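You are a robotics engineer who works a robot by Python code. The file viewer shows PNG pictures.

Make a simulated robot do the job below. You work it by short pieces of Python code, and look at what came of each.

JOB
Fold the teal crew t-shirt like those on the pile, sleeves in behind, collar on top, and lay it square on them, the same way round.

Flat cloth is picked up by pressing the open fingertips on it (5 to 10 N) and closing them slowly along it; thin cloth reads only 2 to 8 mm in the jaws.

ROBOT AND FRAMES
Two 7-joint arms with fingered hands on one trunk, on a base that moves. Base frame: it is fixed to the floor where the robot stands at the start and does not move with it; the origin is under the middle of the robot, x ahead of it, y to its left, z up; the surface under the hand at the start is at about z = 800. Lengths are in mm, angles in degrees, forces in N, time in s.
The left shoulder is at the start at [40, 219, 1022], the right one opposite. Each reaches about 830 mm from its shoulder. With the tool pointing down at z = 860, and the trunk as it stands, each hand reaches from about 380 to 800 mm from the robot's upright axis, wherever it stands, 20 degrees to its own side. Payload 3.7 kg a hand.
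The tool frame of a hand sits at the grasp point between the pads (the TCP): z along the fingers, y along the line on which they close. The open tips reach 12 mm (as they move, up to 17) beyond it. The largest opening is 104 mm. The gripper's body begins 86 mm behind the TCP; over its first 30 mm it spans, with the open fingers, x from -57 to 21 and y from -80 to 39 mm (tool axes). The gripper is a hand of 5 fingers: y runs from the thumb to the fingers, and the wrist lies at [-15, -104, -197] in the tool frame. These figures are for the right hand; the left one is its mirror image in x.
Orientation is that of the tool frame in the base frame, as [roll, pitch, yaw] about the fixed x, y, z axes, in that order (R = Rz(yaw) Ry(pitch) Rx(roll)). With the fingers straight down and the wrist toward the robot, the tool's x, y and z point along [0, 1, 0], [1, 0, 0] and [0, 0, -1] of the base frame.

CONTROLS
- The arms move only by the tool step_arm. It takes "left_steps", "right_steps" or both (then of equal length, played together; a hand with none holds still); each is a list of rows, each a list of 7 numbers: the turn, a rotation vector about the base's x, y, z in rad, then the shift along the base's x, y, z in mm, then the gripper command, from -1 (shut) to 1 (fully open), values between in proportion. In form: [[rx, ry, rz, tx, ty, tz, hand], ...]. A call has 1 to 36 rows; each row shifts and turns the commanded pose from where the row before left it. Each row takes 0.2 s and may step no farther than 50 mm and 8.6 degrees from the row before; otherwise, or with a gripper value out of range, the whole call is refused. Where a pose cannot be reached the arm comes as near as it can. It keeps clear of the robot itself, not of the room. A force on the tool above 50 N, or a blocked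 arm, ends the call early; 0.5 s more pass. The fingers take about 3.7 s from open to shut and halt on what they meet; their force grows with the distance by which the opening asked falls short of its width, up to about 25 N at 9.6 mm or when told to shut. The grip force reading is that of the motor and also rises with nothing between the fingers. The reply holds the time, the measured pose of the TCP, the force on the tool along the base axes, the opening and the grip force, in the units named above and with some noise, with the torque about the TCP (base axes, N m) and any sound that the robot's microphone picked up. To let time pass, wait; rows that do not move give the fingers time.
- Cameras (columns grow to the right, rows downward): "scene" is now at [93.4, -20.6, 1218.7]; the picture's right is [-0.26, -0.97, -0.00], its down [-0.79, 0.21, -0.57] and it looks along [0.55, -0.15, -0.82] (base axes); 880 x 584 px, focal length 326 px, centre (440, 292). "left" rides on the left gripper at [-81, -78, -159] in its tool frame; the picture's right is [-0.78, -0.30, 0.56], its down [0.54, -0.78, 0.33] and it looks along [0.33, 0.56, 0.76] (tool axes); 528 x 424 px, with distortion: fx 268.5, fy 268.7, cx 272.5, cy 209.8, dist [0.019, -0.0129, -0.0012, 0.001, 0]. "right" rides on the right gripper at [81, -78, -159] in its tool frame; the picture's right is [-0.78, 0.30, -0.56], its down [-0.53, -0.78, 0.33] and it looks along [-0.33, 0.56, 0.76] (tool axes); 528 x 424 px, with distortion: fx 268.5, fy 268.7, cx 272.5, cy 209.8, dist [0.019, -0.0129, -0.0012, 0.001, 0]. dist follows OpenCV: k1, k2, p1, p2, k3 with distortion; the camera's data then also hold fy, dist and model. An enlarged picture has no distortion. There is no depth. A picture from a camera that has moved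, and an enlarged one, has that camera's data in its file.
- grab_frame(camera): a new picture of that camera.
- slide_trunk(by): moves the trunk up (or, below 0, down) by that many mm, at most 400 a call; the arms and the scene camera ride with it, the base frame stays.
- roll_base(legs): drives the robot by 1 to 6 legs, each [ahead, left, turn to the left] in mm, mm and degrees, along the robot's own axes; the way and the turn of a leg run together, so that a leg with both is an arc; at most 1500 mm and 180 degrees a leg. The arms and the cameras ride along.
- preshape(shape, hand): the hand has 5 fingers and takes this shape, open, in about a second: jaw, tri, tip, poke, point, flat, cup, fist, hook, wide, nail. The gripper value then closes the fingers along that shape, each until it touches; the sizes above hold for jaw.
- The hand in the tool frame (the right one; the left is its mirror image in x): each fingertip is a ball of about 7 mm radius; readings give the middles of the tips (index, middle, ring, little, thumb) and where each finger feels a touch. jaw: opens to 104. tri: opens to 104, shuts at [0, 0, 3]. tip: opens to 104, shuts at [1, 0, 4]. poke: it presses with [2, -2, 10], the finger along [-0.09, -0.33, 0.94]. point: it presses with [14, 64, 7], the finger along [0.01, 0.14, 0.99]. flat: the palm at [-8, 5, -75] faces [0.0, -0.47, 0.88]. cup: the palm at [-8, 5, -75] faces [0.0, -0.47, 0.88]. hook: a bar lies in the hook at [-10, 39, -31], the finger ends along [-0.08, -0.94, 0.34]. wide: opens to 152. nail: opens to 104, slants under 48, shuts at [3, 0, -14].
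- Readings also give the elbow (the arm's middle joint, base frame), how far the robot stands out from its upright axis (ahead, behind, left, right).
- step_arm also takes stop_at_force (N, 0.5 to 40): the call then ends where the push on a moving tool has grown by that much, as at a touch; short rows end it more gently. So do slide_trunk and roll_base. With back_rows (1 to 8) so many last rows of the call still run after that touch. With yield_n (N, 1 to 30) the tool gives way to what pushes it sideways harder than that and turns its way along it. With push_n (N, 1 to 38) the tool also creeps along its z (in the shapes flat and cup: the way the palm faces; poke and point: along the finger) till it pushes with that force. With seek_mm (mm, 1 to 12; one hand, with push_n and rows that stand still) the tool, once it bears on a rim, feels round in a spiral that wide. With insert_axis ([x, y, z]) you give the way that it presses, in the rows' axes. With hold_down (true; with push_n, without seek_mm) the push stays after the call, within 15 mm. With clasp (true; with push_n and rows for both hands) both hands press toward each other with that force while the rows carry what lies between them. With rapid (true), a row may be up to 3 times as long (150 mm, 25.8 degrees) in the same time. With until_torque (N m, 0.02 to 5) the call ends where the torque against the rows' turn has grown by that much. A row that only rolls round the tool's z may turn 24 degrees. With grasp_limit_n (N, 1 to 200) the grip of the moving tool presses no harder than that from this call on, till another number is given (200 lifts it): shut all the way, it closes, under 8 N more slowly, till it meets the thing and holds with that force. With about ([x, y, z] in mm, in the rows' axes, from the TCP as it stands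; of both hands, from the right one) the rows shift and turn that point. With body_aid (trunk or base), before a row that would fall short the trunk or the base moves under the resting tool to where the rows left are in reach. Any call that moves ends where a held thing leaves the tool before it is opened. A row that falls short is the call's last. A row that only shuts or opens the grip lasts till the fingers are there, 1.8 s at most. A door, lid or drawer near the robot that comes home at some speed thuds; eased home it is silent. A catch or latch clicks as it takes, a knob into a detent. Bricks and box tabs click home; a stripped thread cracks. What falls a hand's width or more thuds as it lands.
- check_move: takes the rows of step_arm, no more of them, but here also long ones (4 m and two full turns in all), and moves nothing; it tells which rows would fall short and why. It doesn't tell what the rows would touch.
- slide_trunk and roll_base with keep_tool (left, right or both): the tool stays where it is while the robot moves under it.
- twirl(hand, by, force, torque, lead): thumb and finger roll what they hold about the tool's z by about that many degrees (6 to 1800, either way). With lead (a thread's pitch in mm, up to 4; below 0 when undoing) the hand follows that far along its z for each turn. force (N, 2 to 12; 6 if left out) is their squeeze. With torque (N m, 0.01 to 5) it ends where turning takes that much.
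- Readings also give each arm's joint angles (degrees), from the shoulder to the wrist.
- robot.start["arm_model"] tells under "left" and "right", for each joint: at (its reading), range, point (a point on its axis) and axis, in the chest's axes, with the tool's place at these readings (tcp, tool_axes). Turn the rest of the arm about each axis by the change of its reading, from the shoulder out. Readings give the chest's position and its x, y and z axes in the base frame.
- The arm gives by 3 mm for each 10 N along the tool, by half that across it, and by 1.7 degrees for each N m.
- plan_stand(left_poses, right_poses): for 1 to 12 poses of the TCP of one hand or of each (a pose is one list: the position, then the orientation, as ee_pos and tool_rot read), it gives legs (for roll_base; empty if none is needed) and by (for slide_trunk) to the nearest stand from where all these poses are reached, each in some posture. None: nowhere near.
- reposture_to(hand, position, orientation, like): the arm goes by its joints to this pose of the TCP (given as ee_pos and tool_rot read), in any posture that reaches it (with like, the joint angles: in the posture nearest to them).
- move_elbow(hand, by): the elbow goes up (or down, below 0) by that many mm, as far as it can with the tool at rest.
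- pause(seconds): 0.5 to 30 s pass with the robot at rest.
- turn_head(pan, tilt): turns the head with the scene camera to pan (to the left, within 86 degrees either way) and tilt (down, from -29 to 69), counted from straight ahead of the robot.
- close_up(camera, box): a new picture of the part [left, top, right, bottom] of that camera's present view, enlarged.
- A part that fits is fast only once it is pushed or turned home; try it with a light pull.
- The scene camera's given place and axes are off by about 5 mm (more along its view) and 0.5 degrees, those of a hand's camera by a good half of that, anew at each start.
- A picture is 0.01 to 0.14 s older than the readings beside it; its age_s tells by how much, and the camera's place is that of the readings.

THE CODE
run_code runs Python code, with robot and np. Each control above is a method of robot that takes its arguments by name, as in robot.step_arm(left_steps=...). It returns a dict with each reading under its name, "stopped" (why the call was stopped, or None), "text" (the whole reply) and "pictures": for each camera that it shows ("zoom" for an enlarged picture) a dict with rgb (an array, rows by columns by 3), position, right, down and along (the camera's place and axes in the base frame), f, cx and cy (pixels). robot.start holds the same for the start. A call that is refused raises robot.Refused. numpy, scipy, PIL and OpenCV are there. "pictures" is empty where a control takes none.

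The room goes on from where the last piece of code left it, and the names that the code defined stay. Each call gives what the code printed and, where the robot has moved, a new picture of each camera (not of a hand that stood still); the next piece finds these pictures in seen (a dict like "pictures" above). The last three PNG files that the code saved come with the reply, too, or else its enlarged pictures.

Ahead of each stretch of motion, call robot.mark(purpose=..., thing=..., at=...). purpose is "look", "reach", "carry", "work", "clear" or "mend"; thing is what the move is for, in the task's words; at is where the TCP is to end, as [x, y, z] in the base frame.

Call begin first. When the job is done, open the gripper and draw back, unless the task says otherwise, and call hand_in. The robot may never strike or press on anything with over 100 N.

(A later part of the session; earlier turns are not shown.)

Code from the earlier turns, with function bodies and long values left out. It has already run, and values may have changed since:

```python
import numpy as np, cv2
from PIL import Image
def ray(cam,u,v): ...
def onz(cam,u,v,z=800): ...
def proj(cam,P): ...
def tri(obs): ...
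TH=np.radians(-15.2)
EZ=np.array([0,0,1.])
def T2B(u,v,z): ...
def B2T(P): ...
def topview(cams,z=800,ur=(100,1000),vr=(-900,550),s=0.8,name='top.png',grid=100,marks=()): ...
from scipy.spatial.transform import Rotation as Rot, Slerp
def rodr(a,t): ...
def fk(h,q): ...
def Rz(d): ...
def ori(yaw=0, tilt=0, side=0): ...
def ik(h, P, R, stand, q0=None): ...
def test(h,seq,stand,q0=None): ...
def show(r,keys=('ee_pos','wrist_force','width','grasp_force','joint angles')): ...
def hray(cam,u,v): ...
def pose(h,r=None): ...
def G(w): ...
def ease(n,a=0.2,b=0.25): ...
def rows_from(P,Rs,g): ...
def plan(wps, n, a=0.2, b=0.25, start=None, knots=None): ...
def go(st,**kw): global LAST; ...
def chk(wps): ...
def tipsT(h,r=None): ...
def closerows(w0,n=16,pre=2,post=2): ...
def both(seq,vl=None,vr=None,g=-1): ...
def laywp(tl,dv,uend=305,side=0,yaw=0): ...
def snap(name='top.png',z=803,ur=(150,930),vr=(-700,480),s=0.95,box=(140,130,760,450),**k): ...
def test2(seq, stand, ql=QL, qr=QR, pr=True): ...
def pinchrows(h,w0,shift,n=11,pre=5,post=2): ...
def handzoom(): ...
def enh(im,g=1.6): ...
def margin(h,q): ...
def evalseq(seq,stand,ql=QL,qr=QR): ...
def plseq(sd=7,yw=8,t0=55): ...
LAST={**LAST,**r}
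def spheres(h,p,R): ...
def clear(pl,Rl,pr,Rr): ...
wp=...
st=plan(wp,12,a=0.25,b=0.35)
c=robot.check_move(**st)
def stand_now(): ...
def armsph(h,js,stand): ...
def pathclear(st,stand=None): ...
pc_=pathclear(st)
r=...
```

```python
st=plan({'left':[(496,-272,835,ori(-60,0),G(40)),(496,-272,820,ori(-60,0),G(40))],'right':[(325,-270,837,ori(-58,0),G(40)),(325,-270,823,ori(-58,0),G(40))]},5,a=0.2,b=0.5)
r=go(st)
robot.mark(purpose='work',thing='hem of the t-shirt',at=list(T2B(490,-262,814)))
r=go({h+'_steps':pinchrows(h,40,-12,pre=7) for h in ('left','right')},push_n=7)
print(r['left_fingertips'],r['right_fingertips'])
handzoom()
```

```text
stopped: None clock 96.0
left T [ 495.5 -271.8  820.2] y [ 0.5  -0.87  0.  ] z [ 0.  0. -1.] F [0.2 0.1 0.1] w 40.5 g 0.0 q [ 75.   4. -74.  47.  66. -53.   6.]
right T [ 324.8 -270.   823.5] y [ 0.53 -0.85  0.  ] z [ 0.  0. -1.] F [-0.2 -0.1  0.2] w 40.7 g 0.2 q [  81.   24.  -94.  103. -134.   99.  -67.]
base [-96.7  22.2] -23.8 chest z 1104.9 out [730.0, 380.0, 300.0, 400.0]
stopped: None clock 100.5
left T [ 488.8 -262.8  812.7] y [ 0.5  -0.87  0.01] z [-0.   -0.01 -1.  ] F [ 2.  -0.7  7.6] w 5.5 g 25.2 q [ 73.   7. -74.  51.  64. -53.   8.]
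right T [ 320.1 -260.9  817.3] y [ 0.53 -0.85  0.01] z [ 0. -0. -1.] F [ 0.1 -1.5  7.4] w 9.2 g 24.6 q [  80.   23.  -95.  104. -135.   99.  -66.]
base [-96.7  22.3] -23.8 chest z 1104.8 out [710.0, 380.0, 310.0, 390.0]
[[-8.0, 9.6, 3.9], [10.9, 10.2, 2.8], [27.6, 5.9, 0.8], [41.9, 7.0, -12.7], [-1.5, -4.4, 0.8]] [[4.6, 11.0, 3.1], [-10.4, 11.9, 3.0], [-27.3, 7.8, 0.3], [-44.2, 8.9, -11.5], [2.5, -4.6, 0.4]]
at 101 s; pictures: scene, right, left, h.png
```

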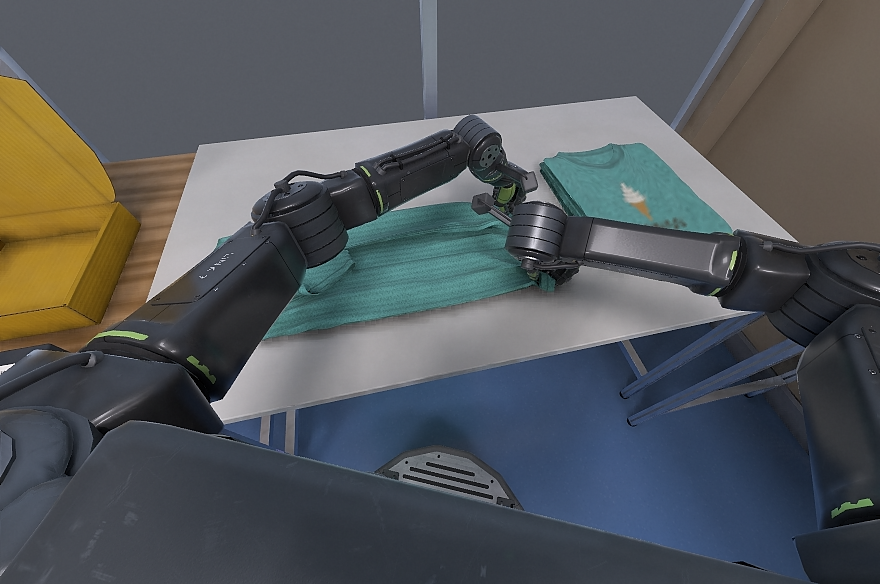

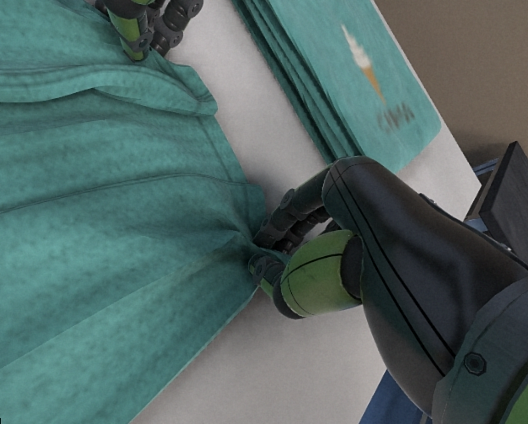

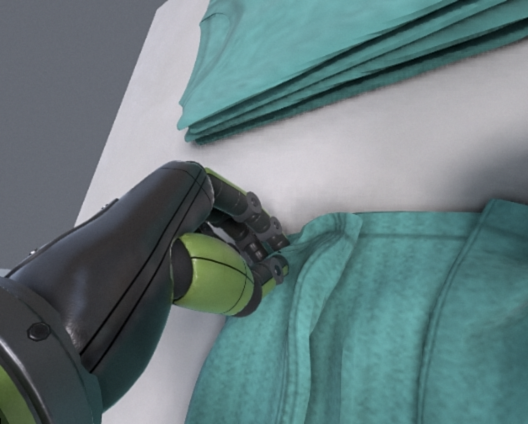

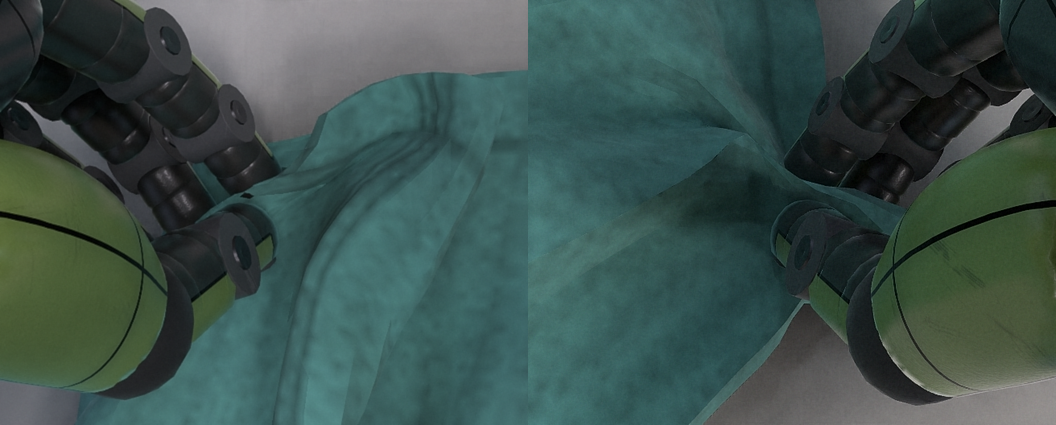

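```python
robot.mark(purpose='work',thing='hem of the t-shirt',at=list(T2B(497,320,835)))
st=plan({'left':[(492,-250,845,ori(-60,0),-1),(497,-165,935,ori(-60,4),-1)],'right':[(319,-249,849,ori(-57,0),-1),(318,-165,938,ori(-52,4),-1)]},10,a=0.4,b=0.25)
print(pathclear(st));c=robot.check_move(**st);print(c['text'].split('fingertips')[0])
if 'every row' in c['text']:
    r=go(st);handzoom()
```

```text
[(18, 3, 0), (20, 3, 0), (22, 3, 0), (24, 3, 0), (28, 3, 0), (31, 3, 0), (34, 3, 0), (36, 3, 0), (37, 3, 0), (38, 3, 0)]
every row is in reach
left 
stopped: None clock 103.8
left T [ 496.5 -164.   930.1] y [ 0.5  -0.86  0.06] z [ 0.03 -0.05 -1.  ] F [0.1 0.1 0.2] w 4.6 g 25.4 q [ 79.  28. -68.  80.  68. -64.  13.]
right T [ 317.2 -164.9  933.7] y [ 0.61 -0.79  0.06] z [ 0.04 -0.05 -1.  ] F [-0.   0.1 -0.5] w 3.7 g 25.1 q [ 104.    9. -100.  107. -113.  102.  -57.]
base [-96.7  22.2] -23.8 chest z 1103.9 out [670.0, 380.0, 430.0, 310.0]
at 104 s; pictures: scene, right, left, h.png
```

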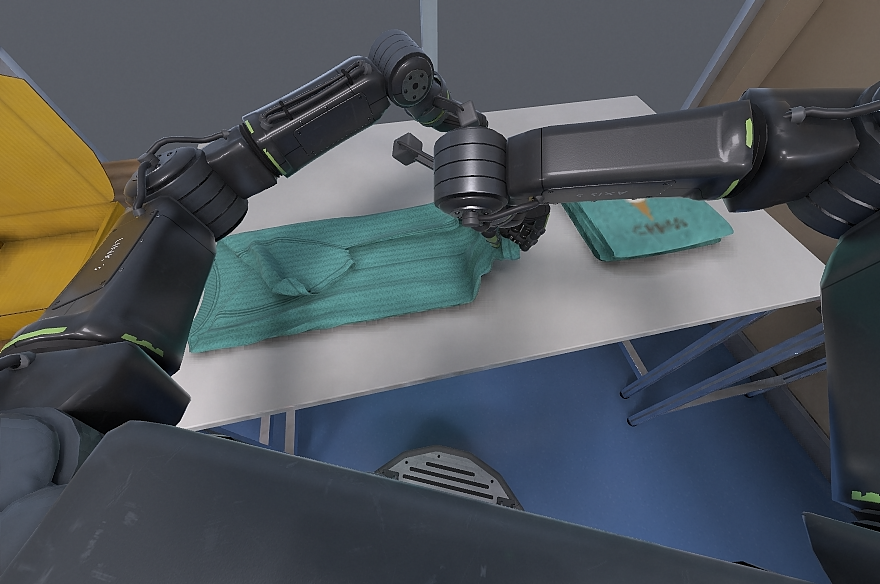

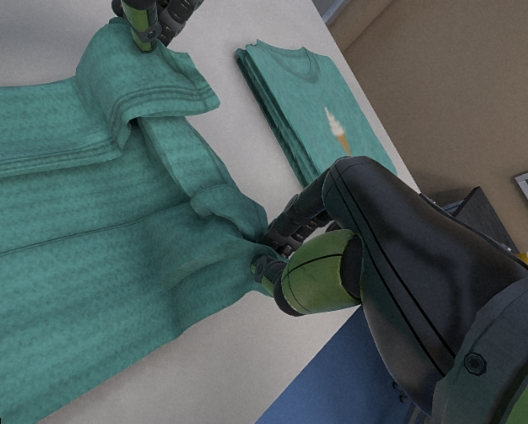

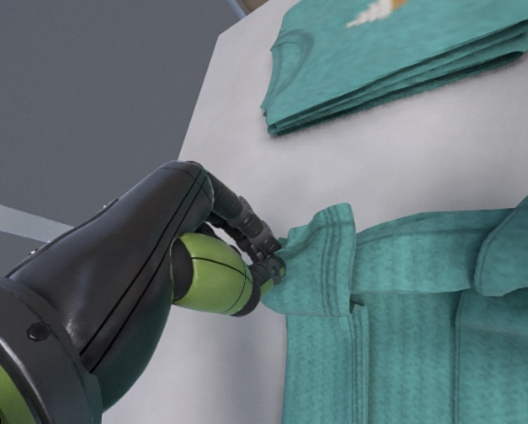

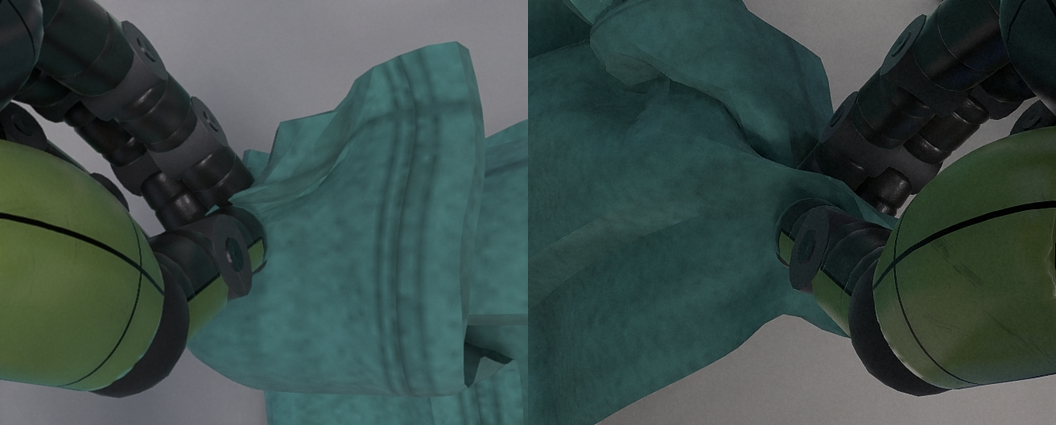

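```python
ZR=robot.close_up(camera='right',box=[40,0,360,330])['pictures']['zoom']
ZL=robot.close_up(camera='left',box=[240,170,528,424])['pictures']['zoom']
Image.fromarray(cv2.resize(enh(ZR['rgb'],1.5),None,fx=1.8,fy=1.8,interpolation=cv2.INTER_CUBIC)).save('r.png');Image.fromarray(cv2.resize(enh(ZL['rgb'],1.5),None,fx=1.8,fy=1.8,interpolation=cv2.INTER_CUBIC)).save('l.png')
ZA=robot.close_up(camera='scene',box=[400,200,560,320])['pictures']['zoom'];Image.fromarray(ZA['rgb']).save('a.png')
Lc,Rc=seen['left'],seen['right']
for nm,a,b in [('flap corner',(350,204),(220,105)),('near flap edge',(474,292),(192,200))]:
    p,e=tri([(Lc,*a),(Rc,*b)]);print(nm,B2T(p).round(),e)
```

```text
flap corner [ 449. -201.  927.] [array([-4.9,  3.8]), array([3.8, 3.2])]
near flap edge [ 387. -157.  889.] [array([-3.4,  1.9]), array([2.1, 1.3])]
at 104 s; pictures: r.png, l.png, a.png
```

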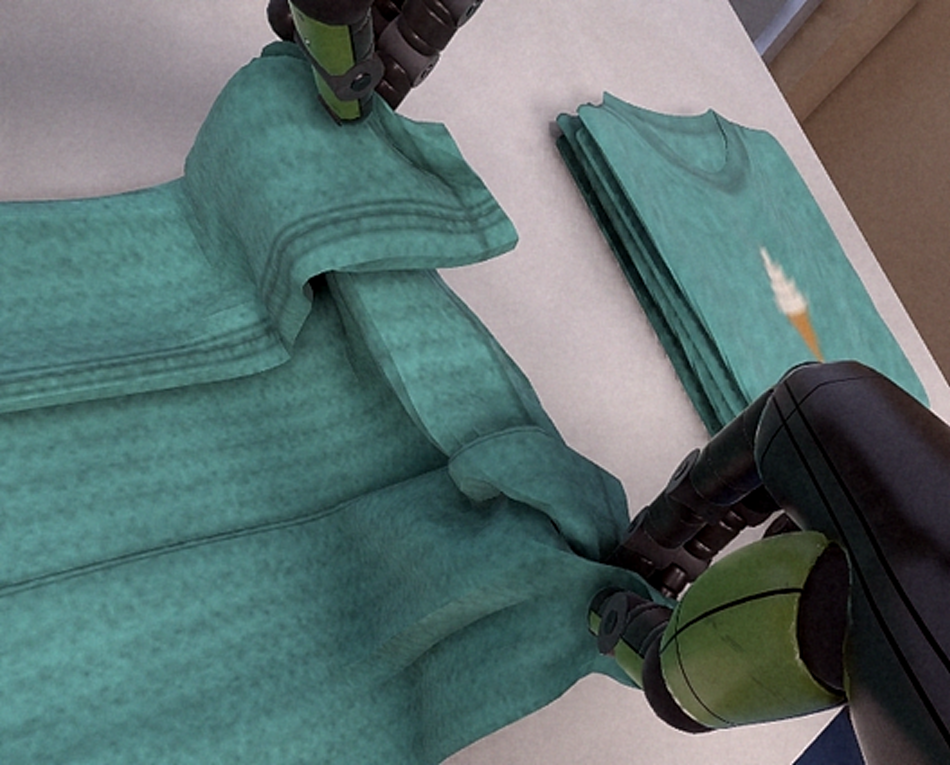

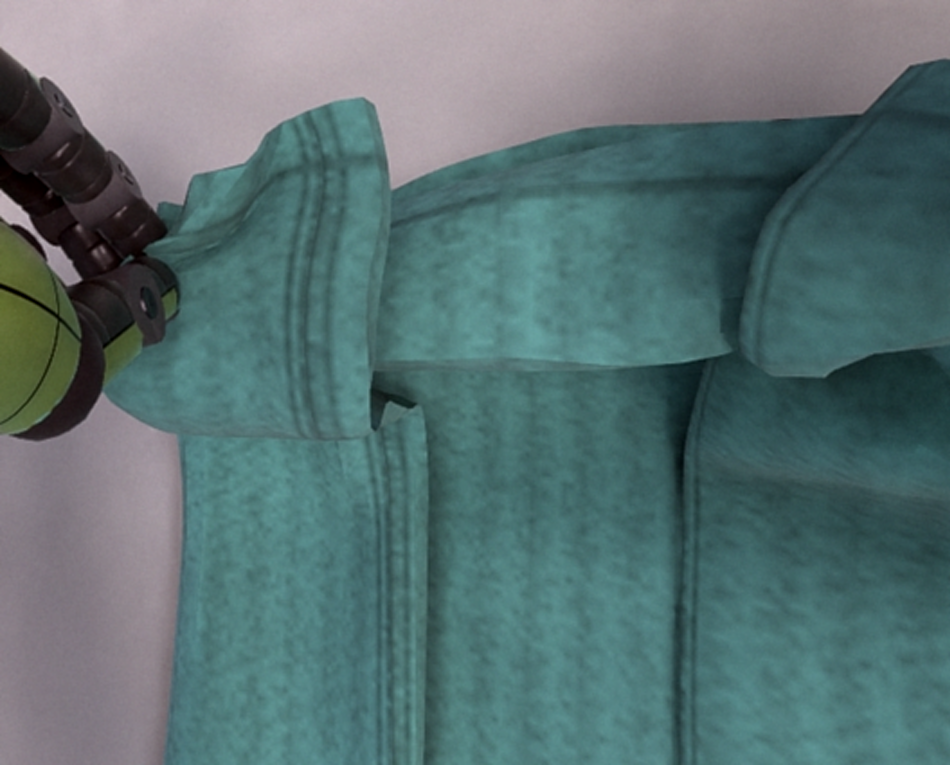

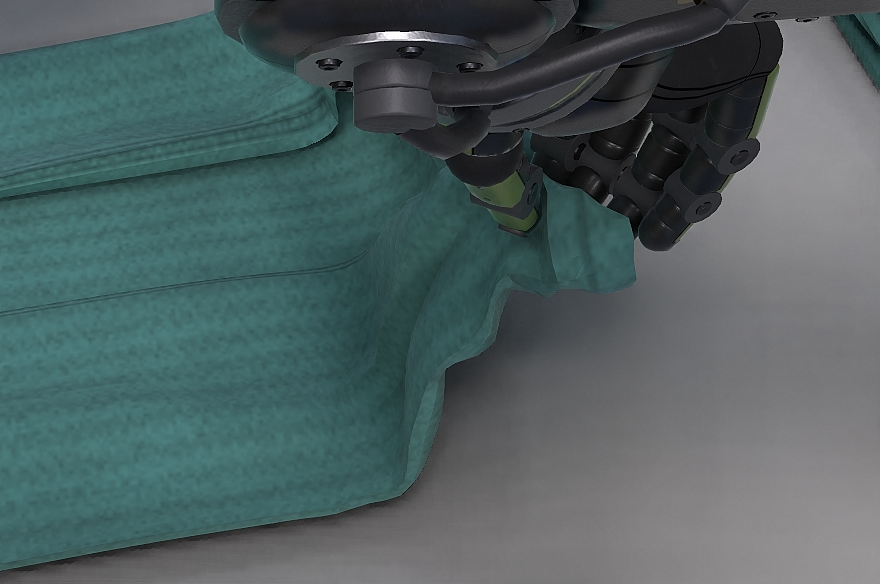

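```python
for yr,vt in [(-38,25),(-30,25),(-25,25),(-30,0)]:
    zt=1085+vt
    st=plan({'left':[(507,-70,1020,ori(-62,14),-1),(512,vt,zt,ori(-64,24),-1)],'right':[(311,-70,1023,ori((yr-52)/2,8),-1),(307,vt,zt+3,ori(yr,14),-1)]},12,a=0.25,b=0.3)
    pc_=pathclear(st);c=robot.check_move(**st);t=c['text'].split('fingertips')[0];print(yr,vt,min(pc_),t[:200])
    if 'every row' in t: break
```

```text
-38 25 (38, 3, 0) every row is in reach
left
at 104 s; pictures: scene
```

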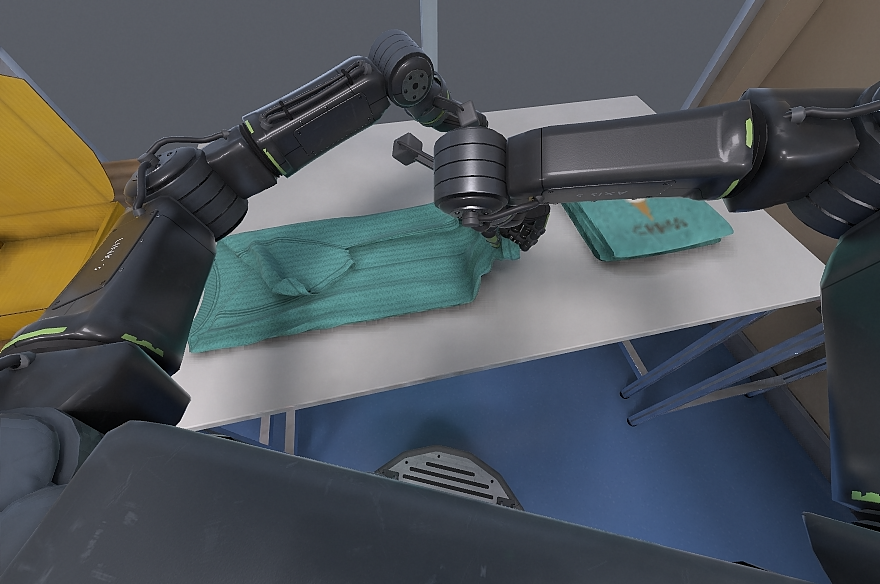

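```python
r=go(st)
```

```text
stopped: None clock 106.8
left T [ 513.1   25.2 1109.7] y [ 0.4  -0.82  0.41] z [ 0.18 -0.36 -0.91] F [0.2 0.1 0. ] w 4.4 g 25.0 q [ 81.  60. -49.  95.  95. -63.  -7.]
right T [ 306.8   25.2 1112.6] y [ 0.77 -0.59  0.24] z [ 0.19 -0.15 -0.97] F [ 0.4 -0.2 -0.9] w 2.3 g 25.1 q [133. -17. -88.  86. -95. 104. -68.]
base [-96.7  22.2] -23.8 chest z 1103.7 out [600.0, 380.0, 560.0, 280.0]
at 107 s; pictures: scene, right, left
```

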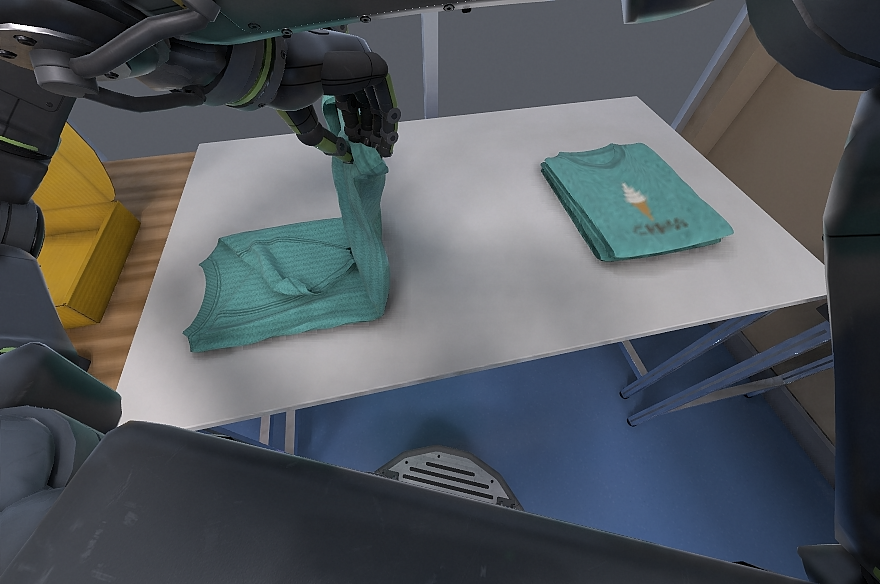

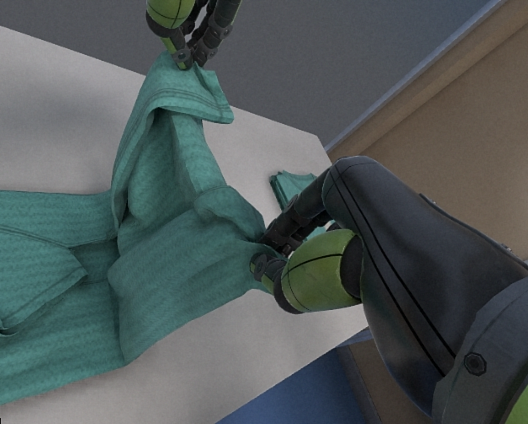

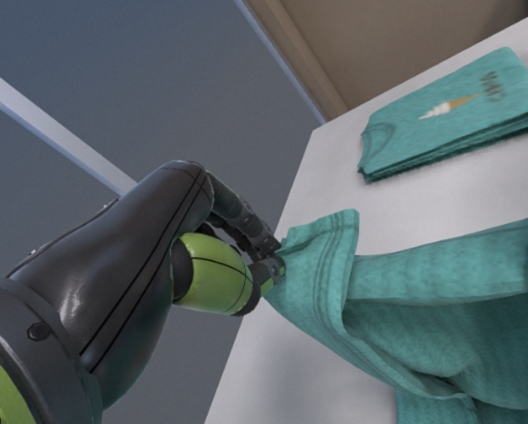

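```python
def leg_to(u,v,H):
    s=stand_now();d=np.array([u-s[0],v-s[1]]);dth=H-s[2];hm=np.radians(s[2]+dth/2)
    k=1/np.sinc(np.radians(dth)/2/np.pi)
    return [float(k*(d[0]*np.cos(hm)+d[1]*np.sin(hm))),float(k*(-d[0]*np.sin(hm)+d[1]*np.cos(hm))),float(dth)]
lg=leg_to(-108,310,-22);print(lg)
r=robot.roll_base(legs=[lg],keep_tool='both');LAST={**LAST,**r};show(LAST)
S,ZS=snap(box=(300,100,760,400))
```

```text
[-122.38738788385831, 260.7148904951139, 1.8000000000000007]
stopped: None clock 113.5
left T [ 513.    20.7 1109.9] y [ 0.4  -0.82  0.41] z [ 0.18 -0.37 -0.91] F [0.1 0.4 0.1] w 4.4 g 25.0 q [ 92.  12. -62.  59.  74. -54.   3.]
right T [ 306.4   20.  1113.2] y [ 0.77 -0.59  0.24] z [ 0.19 -0.15 -0.97] F [ 0.4 -0.3 -0.5] w 2.3 g 25.3 q [ 127.   31.  -98.  112. -107.   93.  -87.]
base [-107.2  304.6] -22.1 chest z 1104.1 out [730.0, 380.0, 350.0, 430.0]
at 114 s; pictures: scene, right, left, top.png
```

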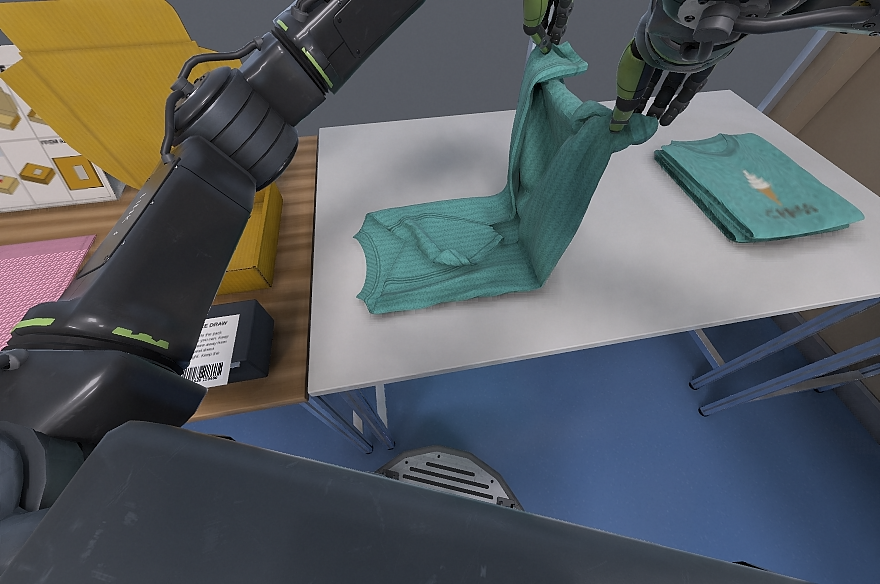

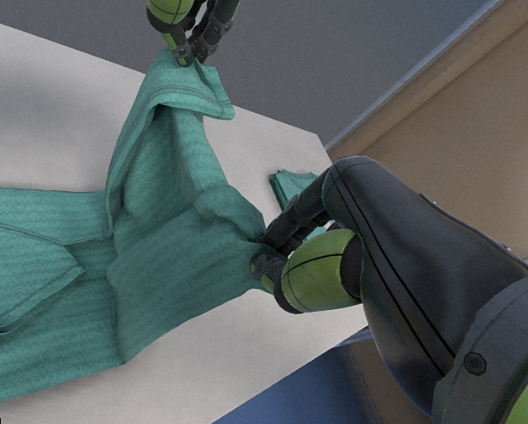

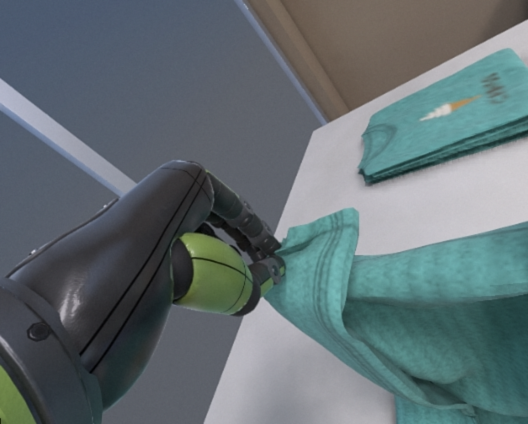

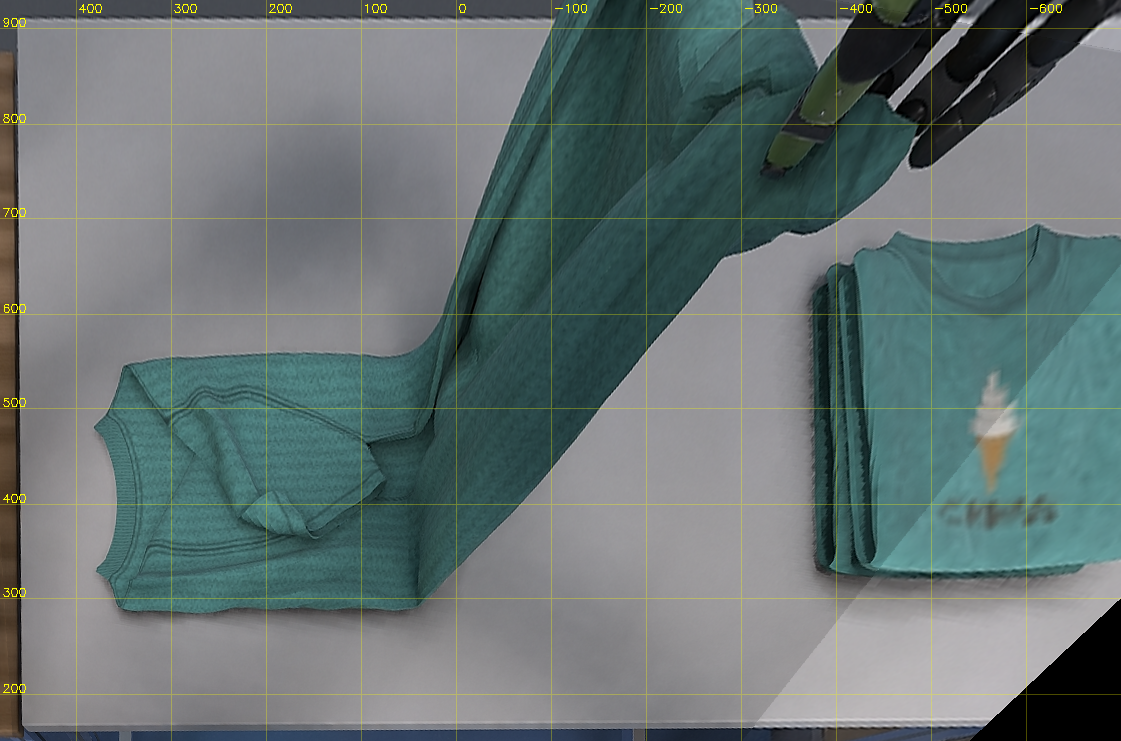

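```python
for yr,tr in [(-42,12),(-36,10),(-30,10)]:
    st=plan({'left':[(519,172,962,ori(-68,28),-1),(523,285,856,ori(-70,30),-1),(523,306,842,ori(-70,30),-1)],
             'right':[(311,172,965,ori((yr-40)/2,14),-1),(314,285,859,ori(yr,tr),-1),(314,306,845,ori(yr,tr),-1)]},19,a=0.2,b=0.35)
    pc_=pathclear(st);c=robot.check_move(**st);t=c['text'].split('fingertips')[0];print(yr,tr,min(pc_),t[:200])
    if 'every row' in t: break
if 'every row' in t and min(pc_)[0]>10:
    r=go(st);S,ZS=snap(box=(300,150,620,360),ur=(200,650),vr=(-100,480),s=1.6,grid=50)
```

```text
-42 12 (64, 0, 0) every row is in reach
left 
stopped: None clock 118.3
left T [522.9 308.  841.3] y [ 0.3  -0.81  0.5 ] z [ 0.17 -0.47 -0.87] F [ 0.  -0.1  0.6] w 4.4 g 24.5 q [ 42.  54. -45.  84. 112. -36. -53.]
right T [313.8 307.3 845. ] y [ 0.73 -0.65  0.21] z [ 0.16 -0.14 -0.98] F [ 0.3 -0.7 -0.2] w 2.3 g 25.3 q [  82.  -21. -101.   87. -137.  113.  -56.]
base [-107.3  304.5] -22.1 chest z 1105.0 out [630.0, 380.0, 540.0, 290.0]
at 118 s; pictures: scene, right, left, top.png
```

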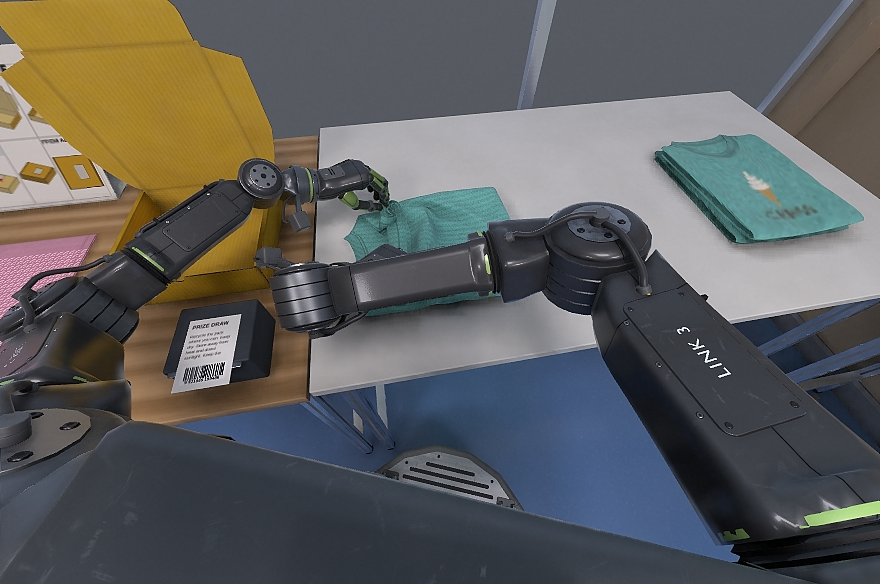

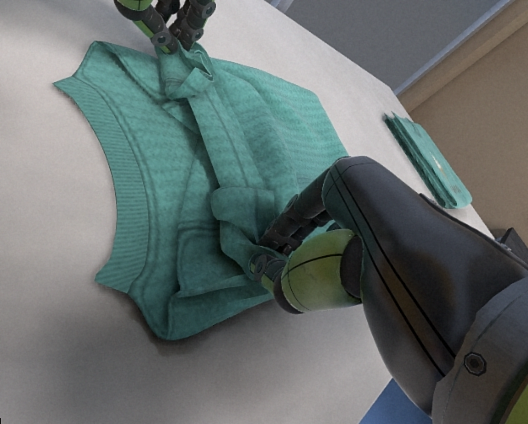

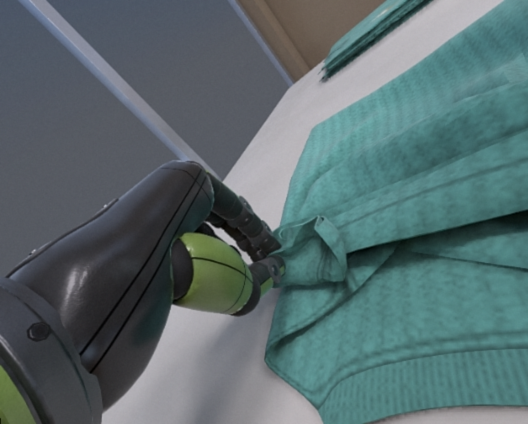

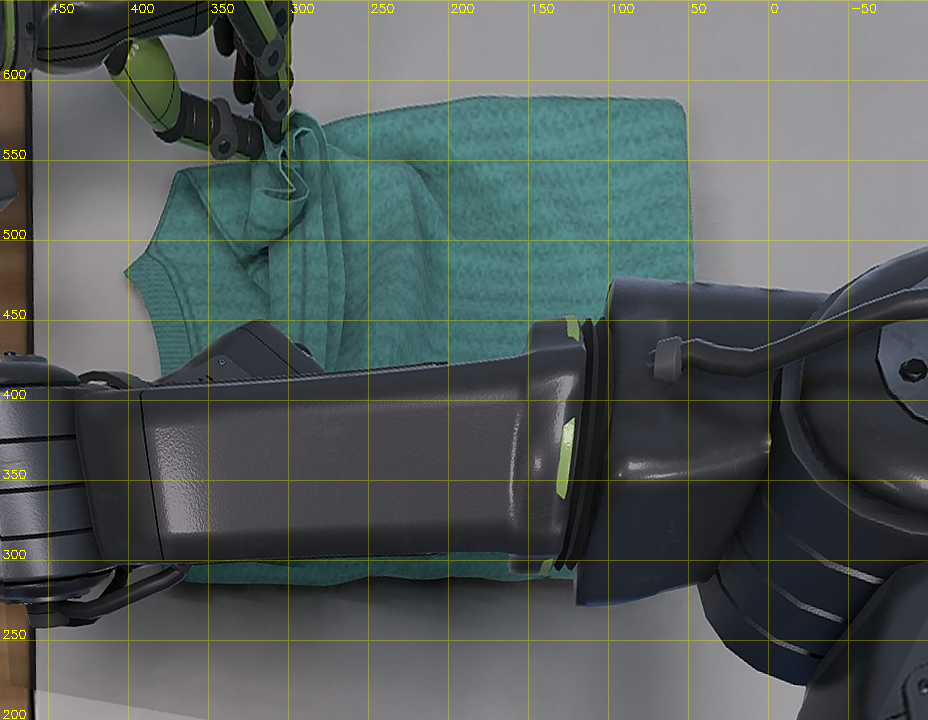

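```python
Lc,Rc,Sc=seen['left'],seen['right'],seen['scene']
print('left elbow',B2T(LAST['left_elbow']).round())
for nm,o in [('far fold corner',[(Sc,494,187),(Lc,311,129),(Rc,316,94)]),('far shoulder',[(Sc,359,216),(Lc,265,355),(Rc,95,41)]),('far collar tip',[(Sc,344,238),(Rc,53,83)])]:
    p,e=tri(o);print(nm,B2T(p).round(),e)
ZR=robot.close_up(camera='right',box=[30,20,400,350])['pictures']['zoom']
Image.fromarray(cv2.resize(enh(ZR['rgb'],1.3),None,fx=1.8,fy=1.8,interpolation=cv2.INTER_CUBIC)).save('r.png')
ZA=robot.close_up(camera='scene',box=[335,165,525,265])['pictures']['zoom'];Image.fromarray(ZA['rgb']).save('a.png')
a=topview([Rc,ZR],z=812,ur=(230,620),vr=(0,430),s=1.4,name=None,grid=50,marks=tipsT('right'))
b_=topview([Lc],z=812,ur=(230,620),vr=(0,430),s=1.4,name=None,grid=50,marks=tipsT('left'))
Image.fromarray(np.hstack([b_,a])).save('h.png')
```

```text
left elbow [238. 670. 969.]
far fold corner [547.  70. 842.] [array([-0.5, -2.7]), array([ 0.9, -1.2]), array([-1.6,  3.3])]
far shoulder [526. 368. 823.] [array([-1.5, -2.1]), array([-0.7,  6.1]), array([7.6, 7.7])]
far collar tip [485. 403. 805.] [array([-1. , -2.2]), array([2.2, 7.3])]
at 118 s; pictures: r.png, a.png, h.png
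```

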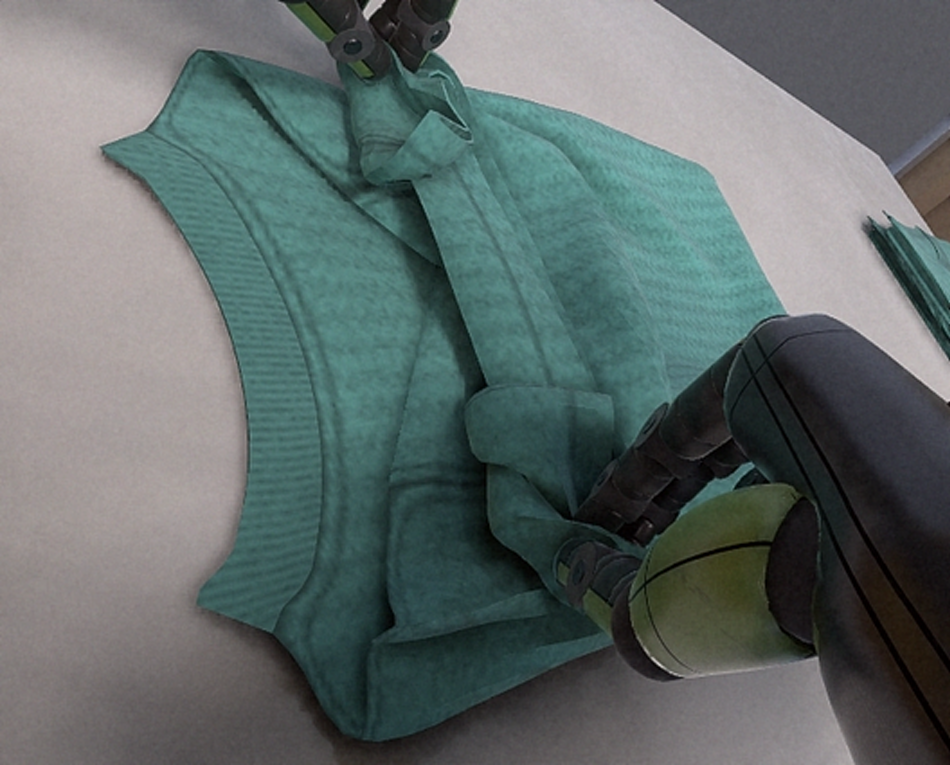

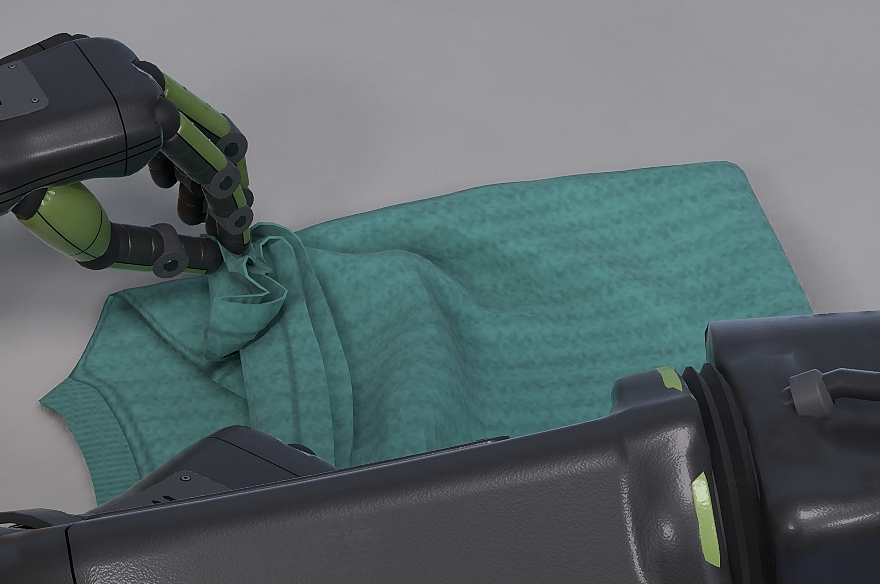

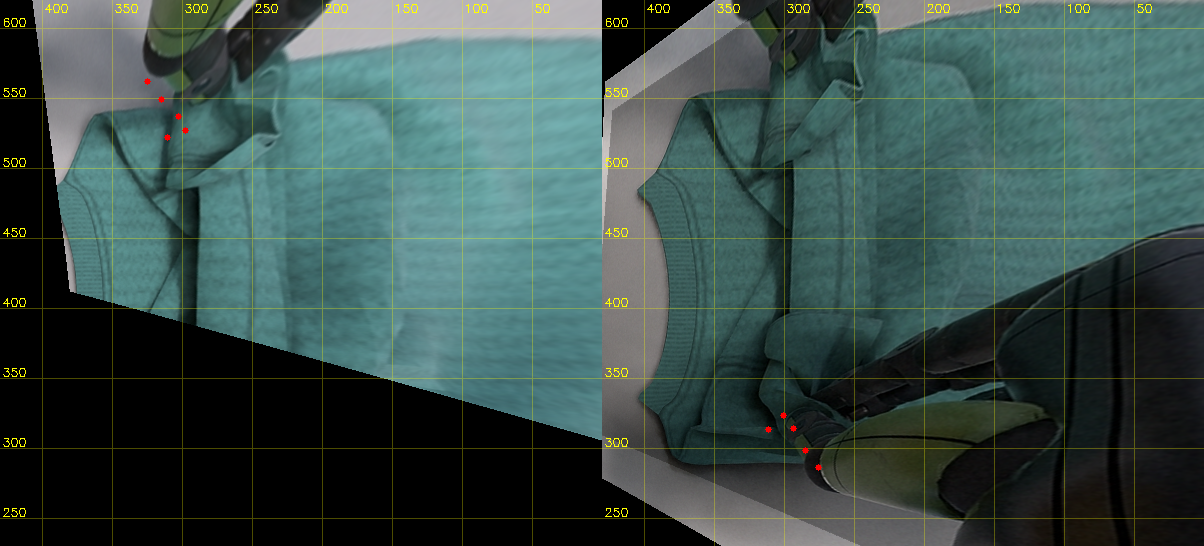

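```python
robot.mark(purpose='clear',thing='hem of the t-shirt',at=list(T2B(520,300,905)))
st={};n=6
for h,dz in (('left',8),('right',3)):
    y=pose(h)[1][:,1].copy();y[2]=0;y/=np.linalg.norm(y)
    st[h+'_steps']=[[0,0,0,*[float(x) for x in (-y*12+EZ*dz)/n],G(6+30*(i+1)/n)] for i in range(n)]+[[0,0,0,0,0,0,G(36)]]
c=robot.check_move(**st);t=c['text'].split('fingertips')[0];print(t)
```

```text
every row is in reach
left
at 118 s; pictures: scene
```

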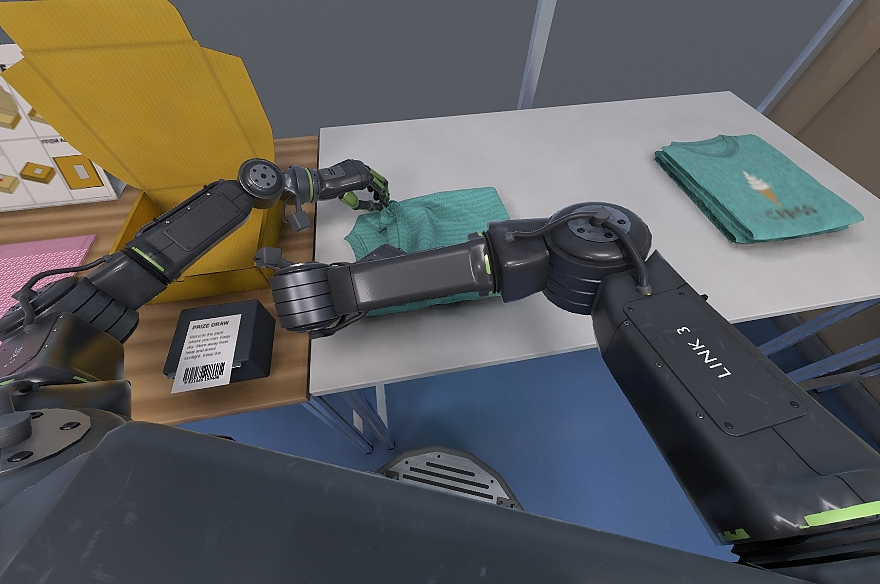

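```python
for h in ('left','right'):
    st[h+'_steps']+=[[0,0,0,*[float(x) for x in T2B(0,dv,dz)],G(w)] for dv,dz,w in ((0,8,38),(0,16,42),(-4,20,46),(-8,14,50))]
c=robot.check_move(**st);t=c['text'].split('fingertips')[0];print(t)
if 'every row' in t:
    r=go(st)
```

```text
every row is in reach
left 
stopped: None clock 121.0
left T [519.  305.8 907.5] y [ 0.3  -0.81  0.5 ] z [ 0.17 -0.47 -0.87] F [0.2 0.4 0.1] w 49.5 g 0.1 q [ 49.  58. -46.  90. 107. -39. -42.]
right T [304.9 303.7 906. ] y [ 0.73 -0.65  0.21] z [ 0.16 -0.14 -0.98] F [ 0.3 -0.2 -0.4] w 48.5 g 0.0 q [  91.  -20.  -96.   92. -128.  115.  -55.]
base [-107.3  304.5] -22.1 chest z 1107.4 out [640.0, 380.0, 560.0, 280.0]
at 121 s; pictures: scene, right, left
```

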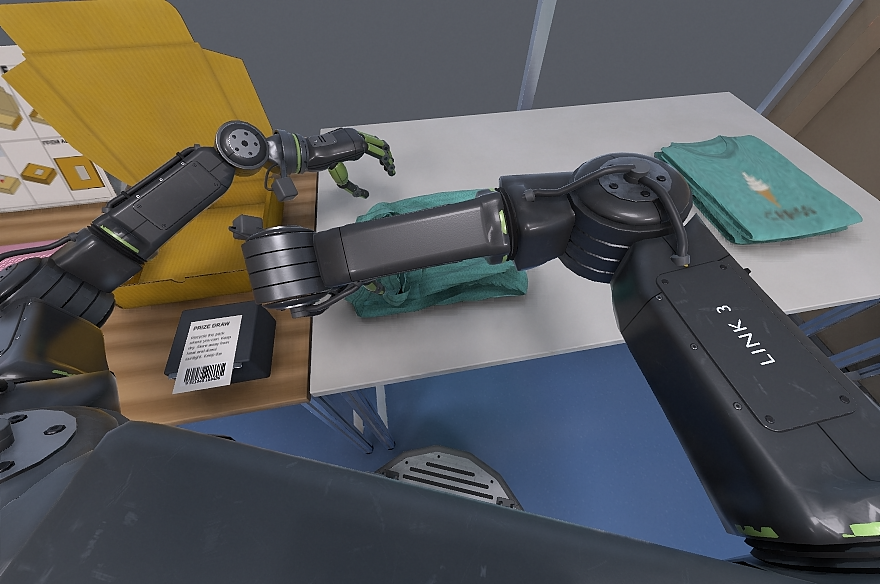

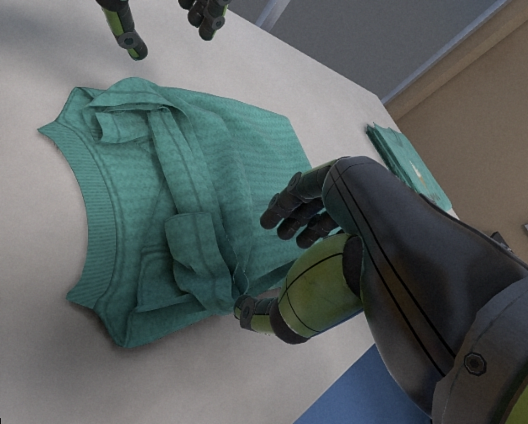

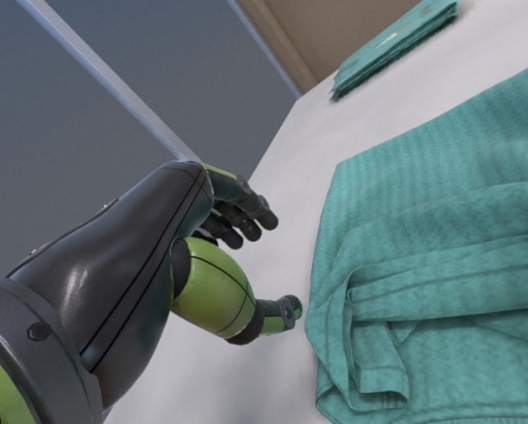

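```python
def grseq(t,sd=5):
    return [((520,40,880,-88,t,-sd),(318,40,880,-88,t,sd)),((520,62,826,-88,t,-sd),(318,62,828,-88,t,sd)),((520,170,980,-88,t/2+5,-sd),(318,170,980,-80,t/2,sd)),((520,150,1190,-70,20,-sd),(330,110,1190,-55,15,sd))]
for t in (-25,-40):
    for stn in [(-107,180,-22,1105),(-107,130,-22,1105),(-90,130,-22,1105),(-90,150,-28,1105),(-90,90,-22,1105)]:
        print(t,stn,evalseq(grseq(t),stn,ql=[75,30,-75,60,80,-55,0],qr=[85,5,-98,95,-125,100,-55]))
    a,b=grseq(t)[1];print('clear',clear(T2B(*a[:3]),ori(*a[3:]),T2B(*b[:3]),ori(*b[3:])))
```

```text
-25 (-107, 180, -22, 1105) 16(j4 8)/0(10,j6)  8(j4 8)/0(15,j6)  0(j4 56)/0(3,j6)  0(j4 66)/0(3,j6)
-25 (-107, 130, -22, 1105) 0(j4 24)/0(9,j6)  0(j4 31)/0(13,j6)  0(j4 59)/24(3,j2)  0(j4 67)/4(3,j2)
-25 (-90, 130, -22, 1105) 0(j4 38)/0(8,j6)  0(j4 43)/0(12,j6)  0(j4 66)/18(3,j2)  0(j4 72)/0(3,j6)
-25 (-90, 150, -28, 1105) 0(j4 47)/0(9,j6)  0(j4 51)/0(14,j6)  0(j4 73)/31(3,j2)  0(j4 78)/3(3,j2)
-25 (-90, 90, -22, 1105) 0(j4 49)/0(7,j6)  0(j4 51)/0(11,j6)  0(j4 68)/53(3,j2)  0(j4 72)/30(3,j2)
clear (np.float64(16.676502354297043), (np.int64(0), np.int64(0)))
-40 (-107, 180, -22, 1105) 46(j4 8)/0(20,j6)  37(j4 8)/0(25,j6)  0(j4 51)/0(3,j6)  0(j4 66)/0(3,j6)
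-40 (-107, 130, -22, 1105) 21(j4 8)/0(19,j6)  14(j4 8)/0(24,j6)  0(j4 56)/2(3,j2)  0(j4 67)/4(3,j2)
-40 (-90, 130, -22, 1105) 8(j4 8)/0(19,j6)  0(j4 8)/0(23,j6)  0(j4 63)/0(3,j6)  0(j4 72)/0(3,j6)
-40 (-90, 150, -28, 1105) 0(j4 22)/0(19,j6)  0(j4 31)/0(24,j6)  0(j4 70)/9(3,j2)  0(j4 78)/3(3,j2)
-40 (-90, 90, -22, 1105) 0(j4 30)/0(18,j6)  0(j4 36)/0(22,j6)  0(j4 66)/29(3,j2)  0(j4 72)/30(3,j2)
clear (np.float64(15.641200909269912), (np.int64(0), np.int64(0)))
at 121 s; pictures: none, as the robot has not moved
```

```python
robot.mark(purpose='reach',thing='fold end of the folded t-shirt',at=list(T2B(520,62,826)))
r=robot.roll_base(legs=[leg_to(-80,128,-27)]);LAST={**LAST,**r};show(LAST)
S,ZS=snap(box=(150,120,520,370),ur=(200,650),vr=(-100,480),s=1.6,grid=50)
```

```text
stopped: None clock 123.0
left T [544.2  76.6 907.2] y [ 0.23 -0.84  0.5 ] z [ 0.13 -0.48 -0.87] F [0.3 0.3 0.3] w 49.5 g 0.0 q [ 49.  58. -46.  90. 107. -39. -42.]
right T [330.8  92.7 905.7] y [ 0.67 -0.72  0.21] z [ 0.14 -0.15 -0.98] F [ 0.3 -0.2 -0.2] w 48.8 g 0.1 q [  91.  -20.  -96.   92. -128.  115.  -55.]
base [-81.2 130.5] -27.0 chest z 1107.2 out [640.0, 380.0, 560.0, 290.0]
at 123 s; pictures: scene, right, left, top.png
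```

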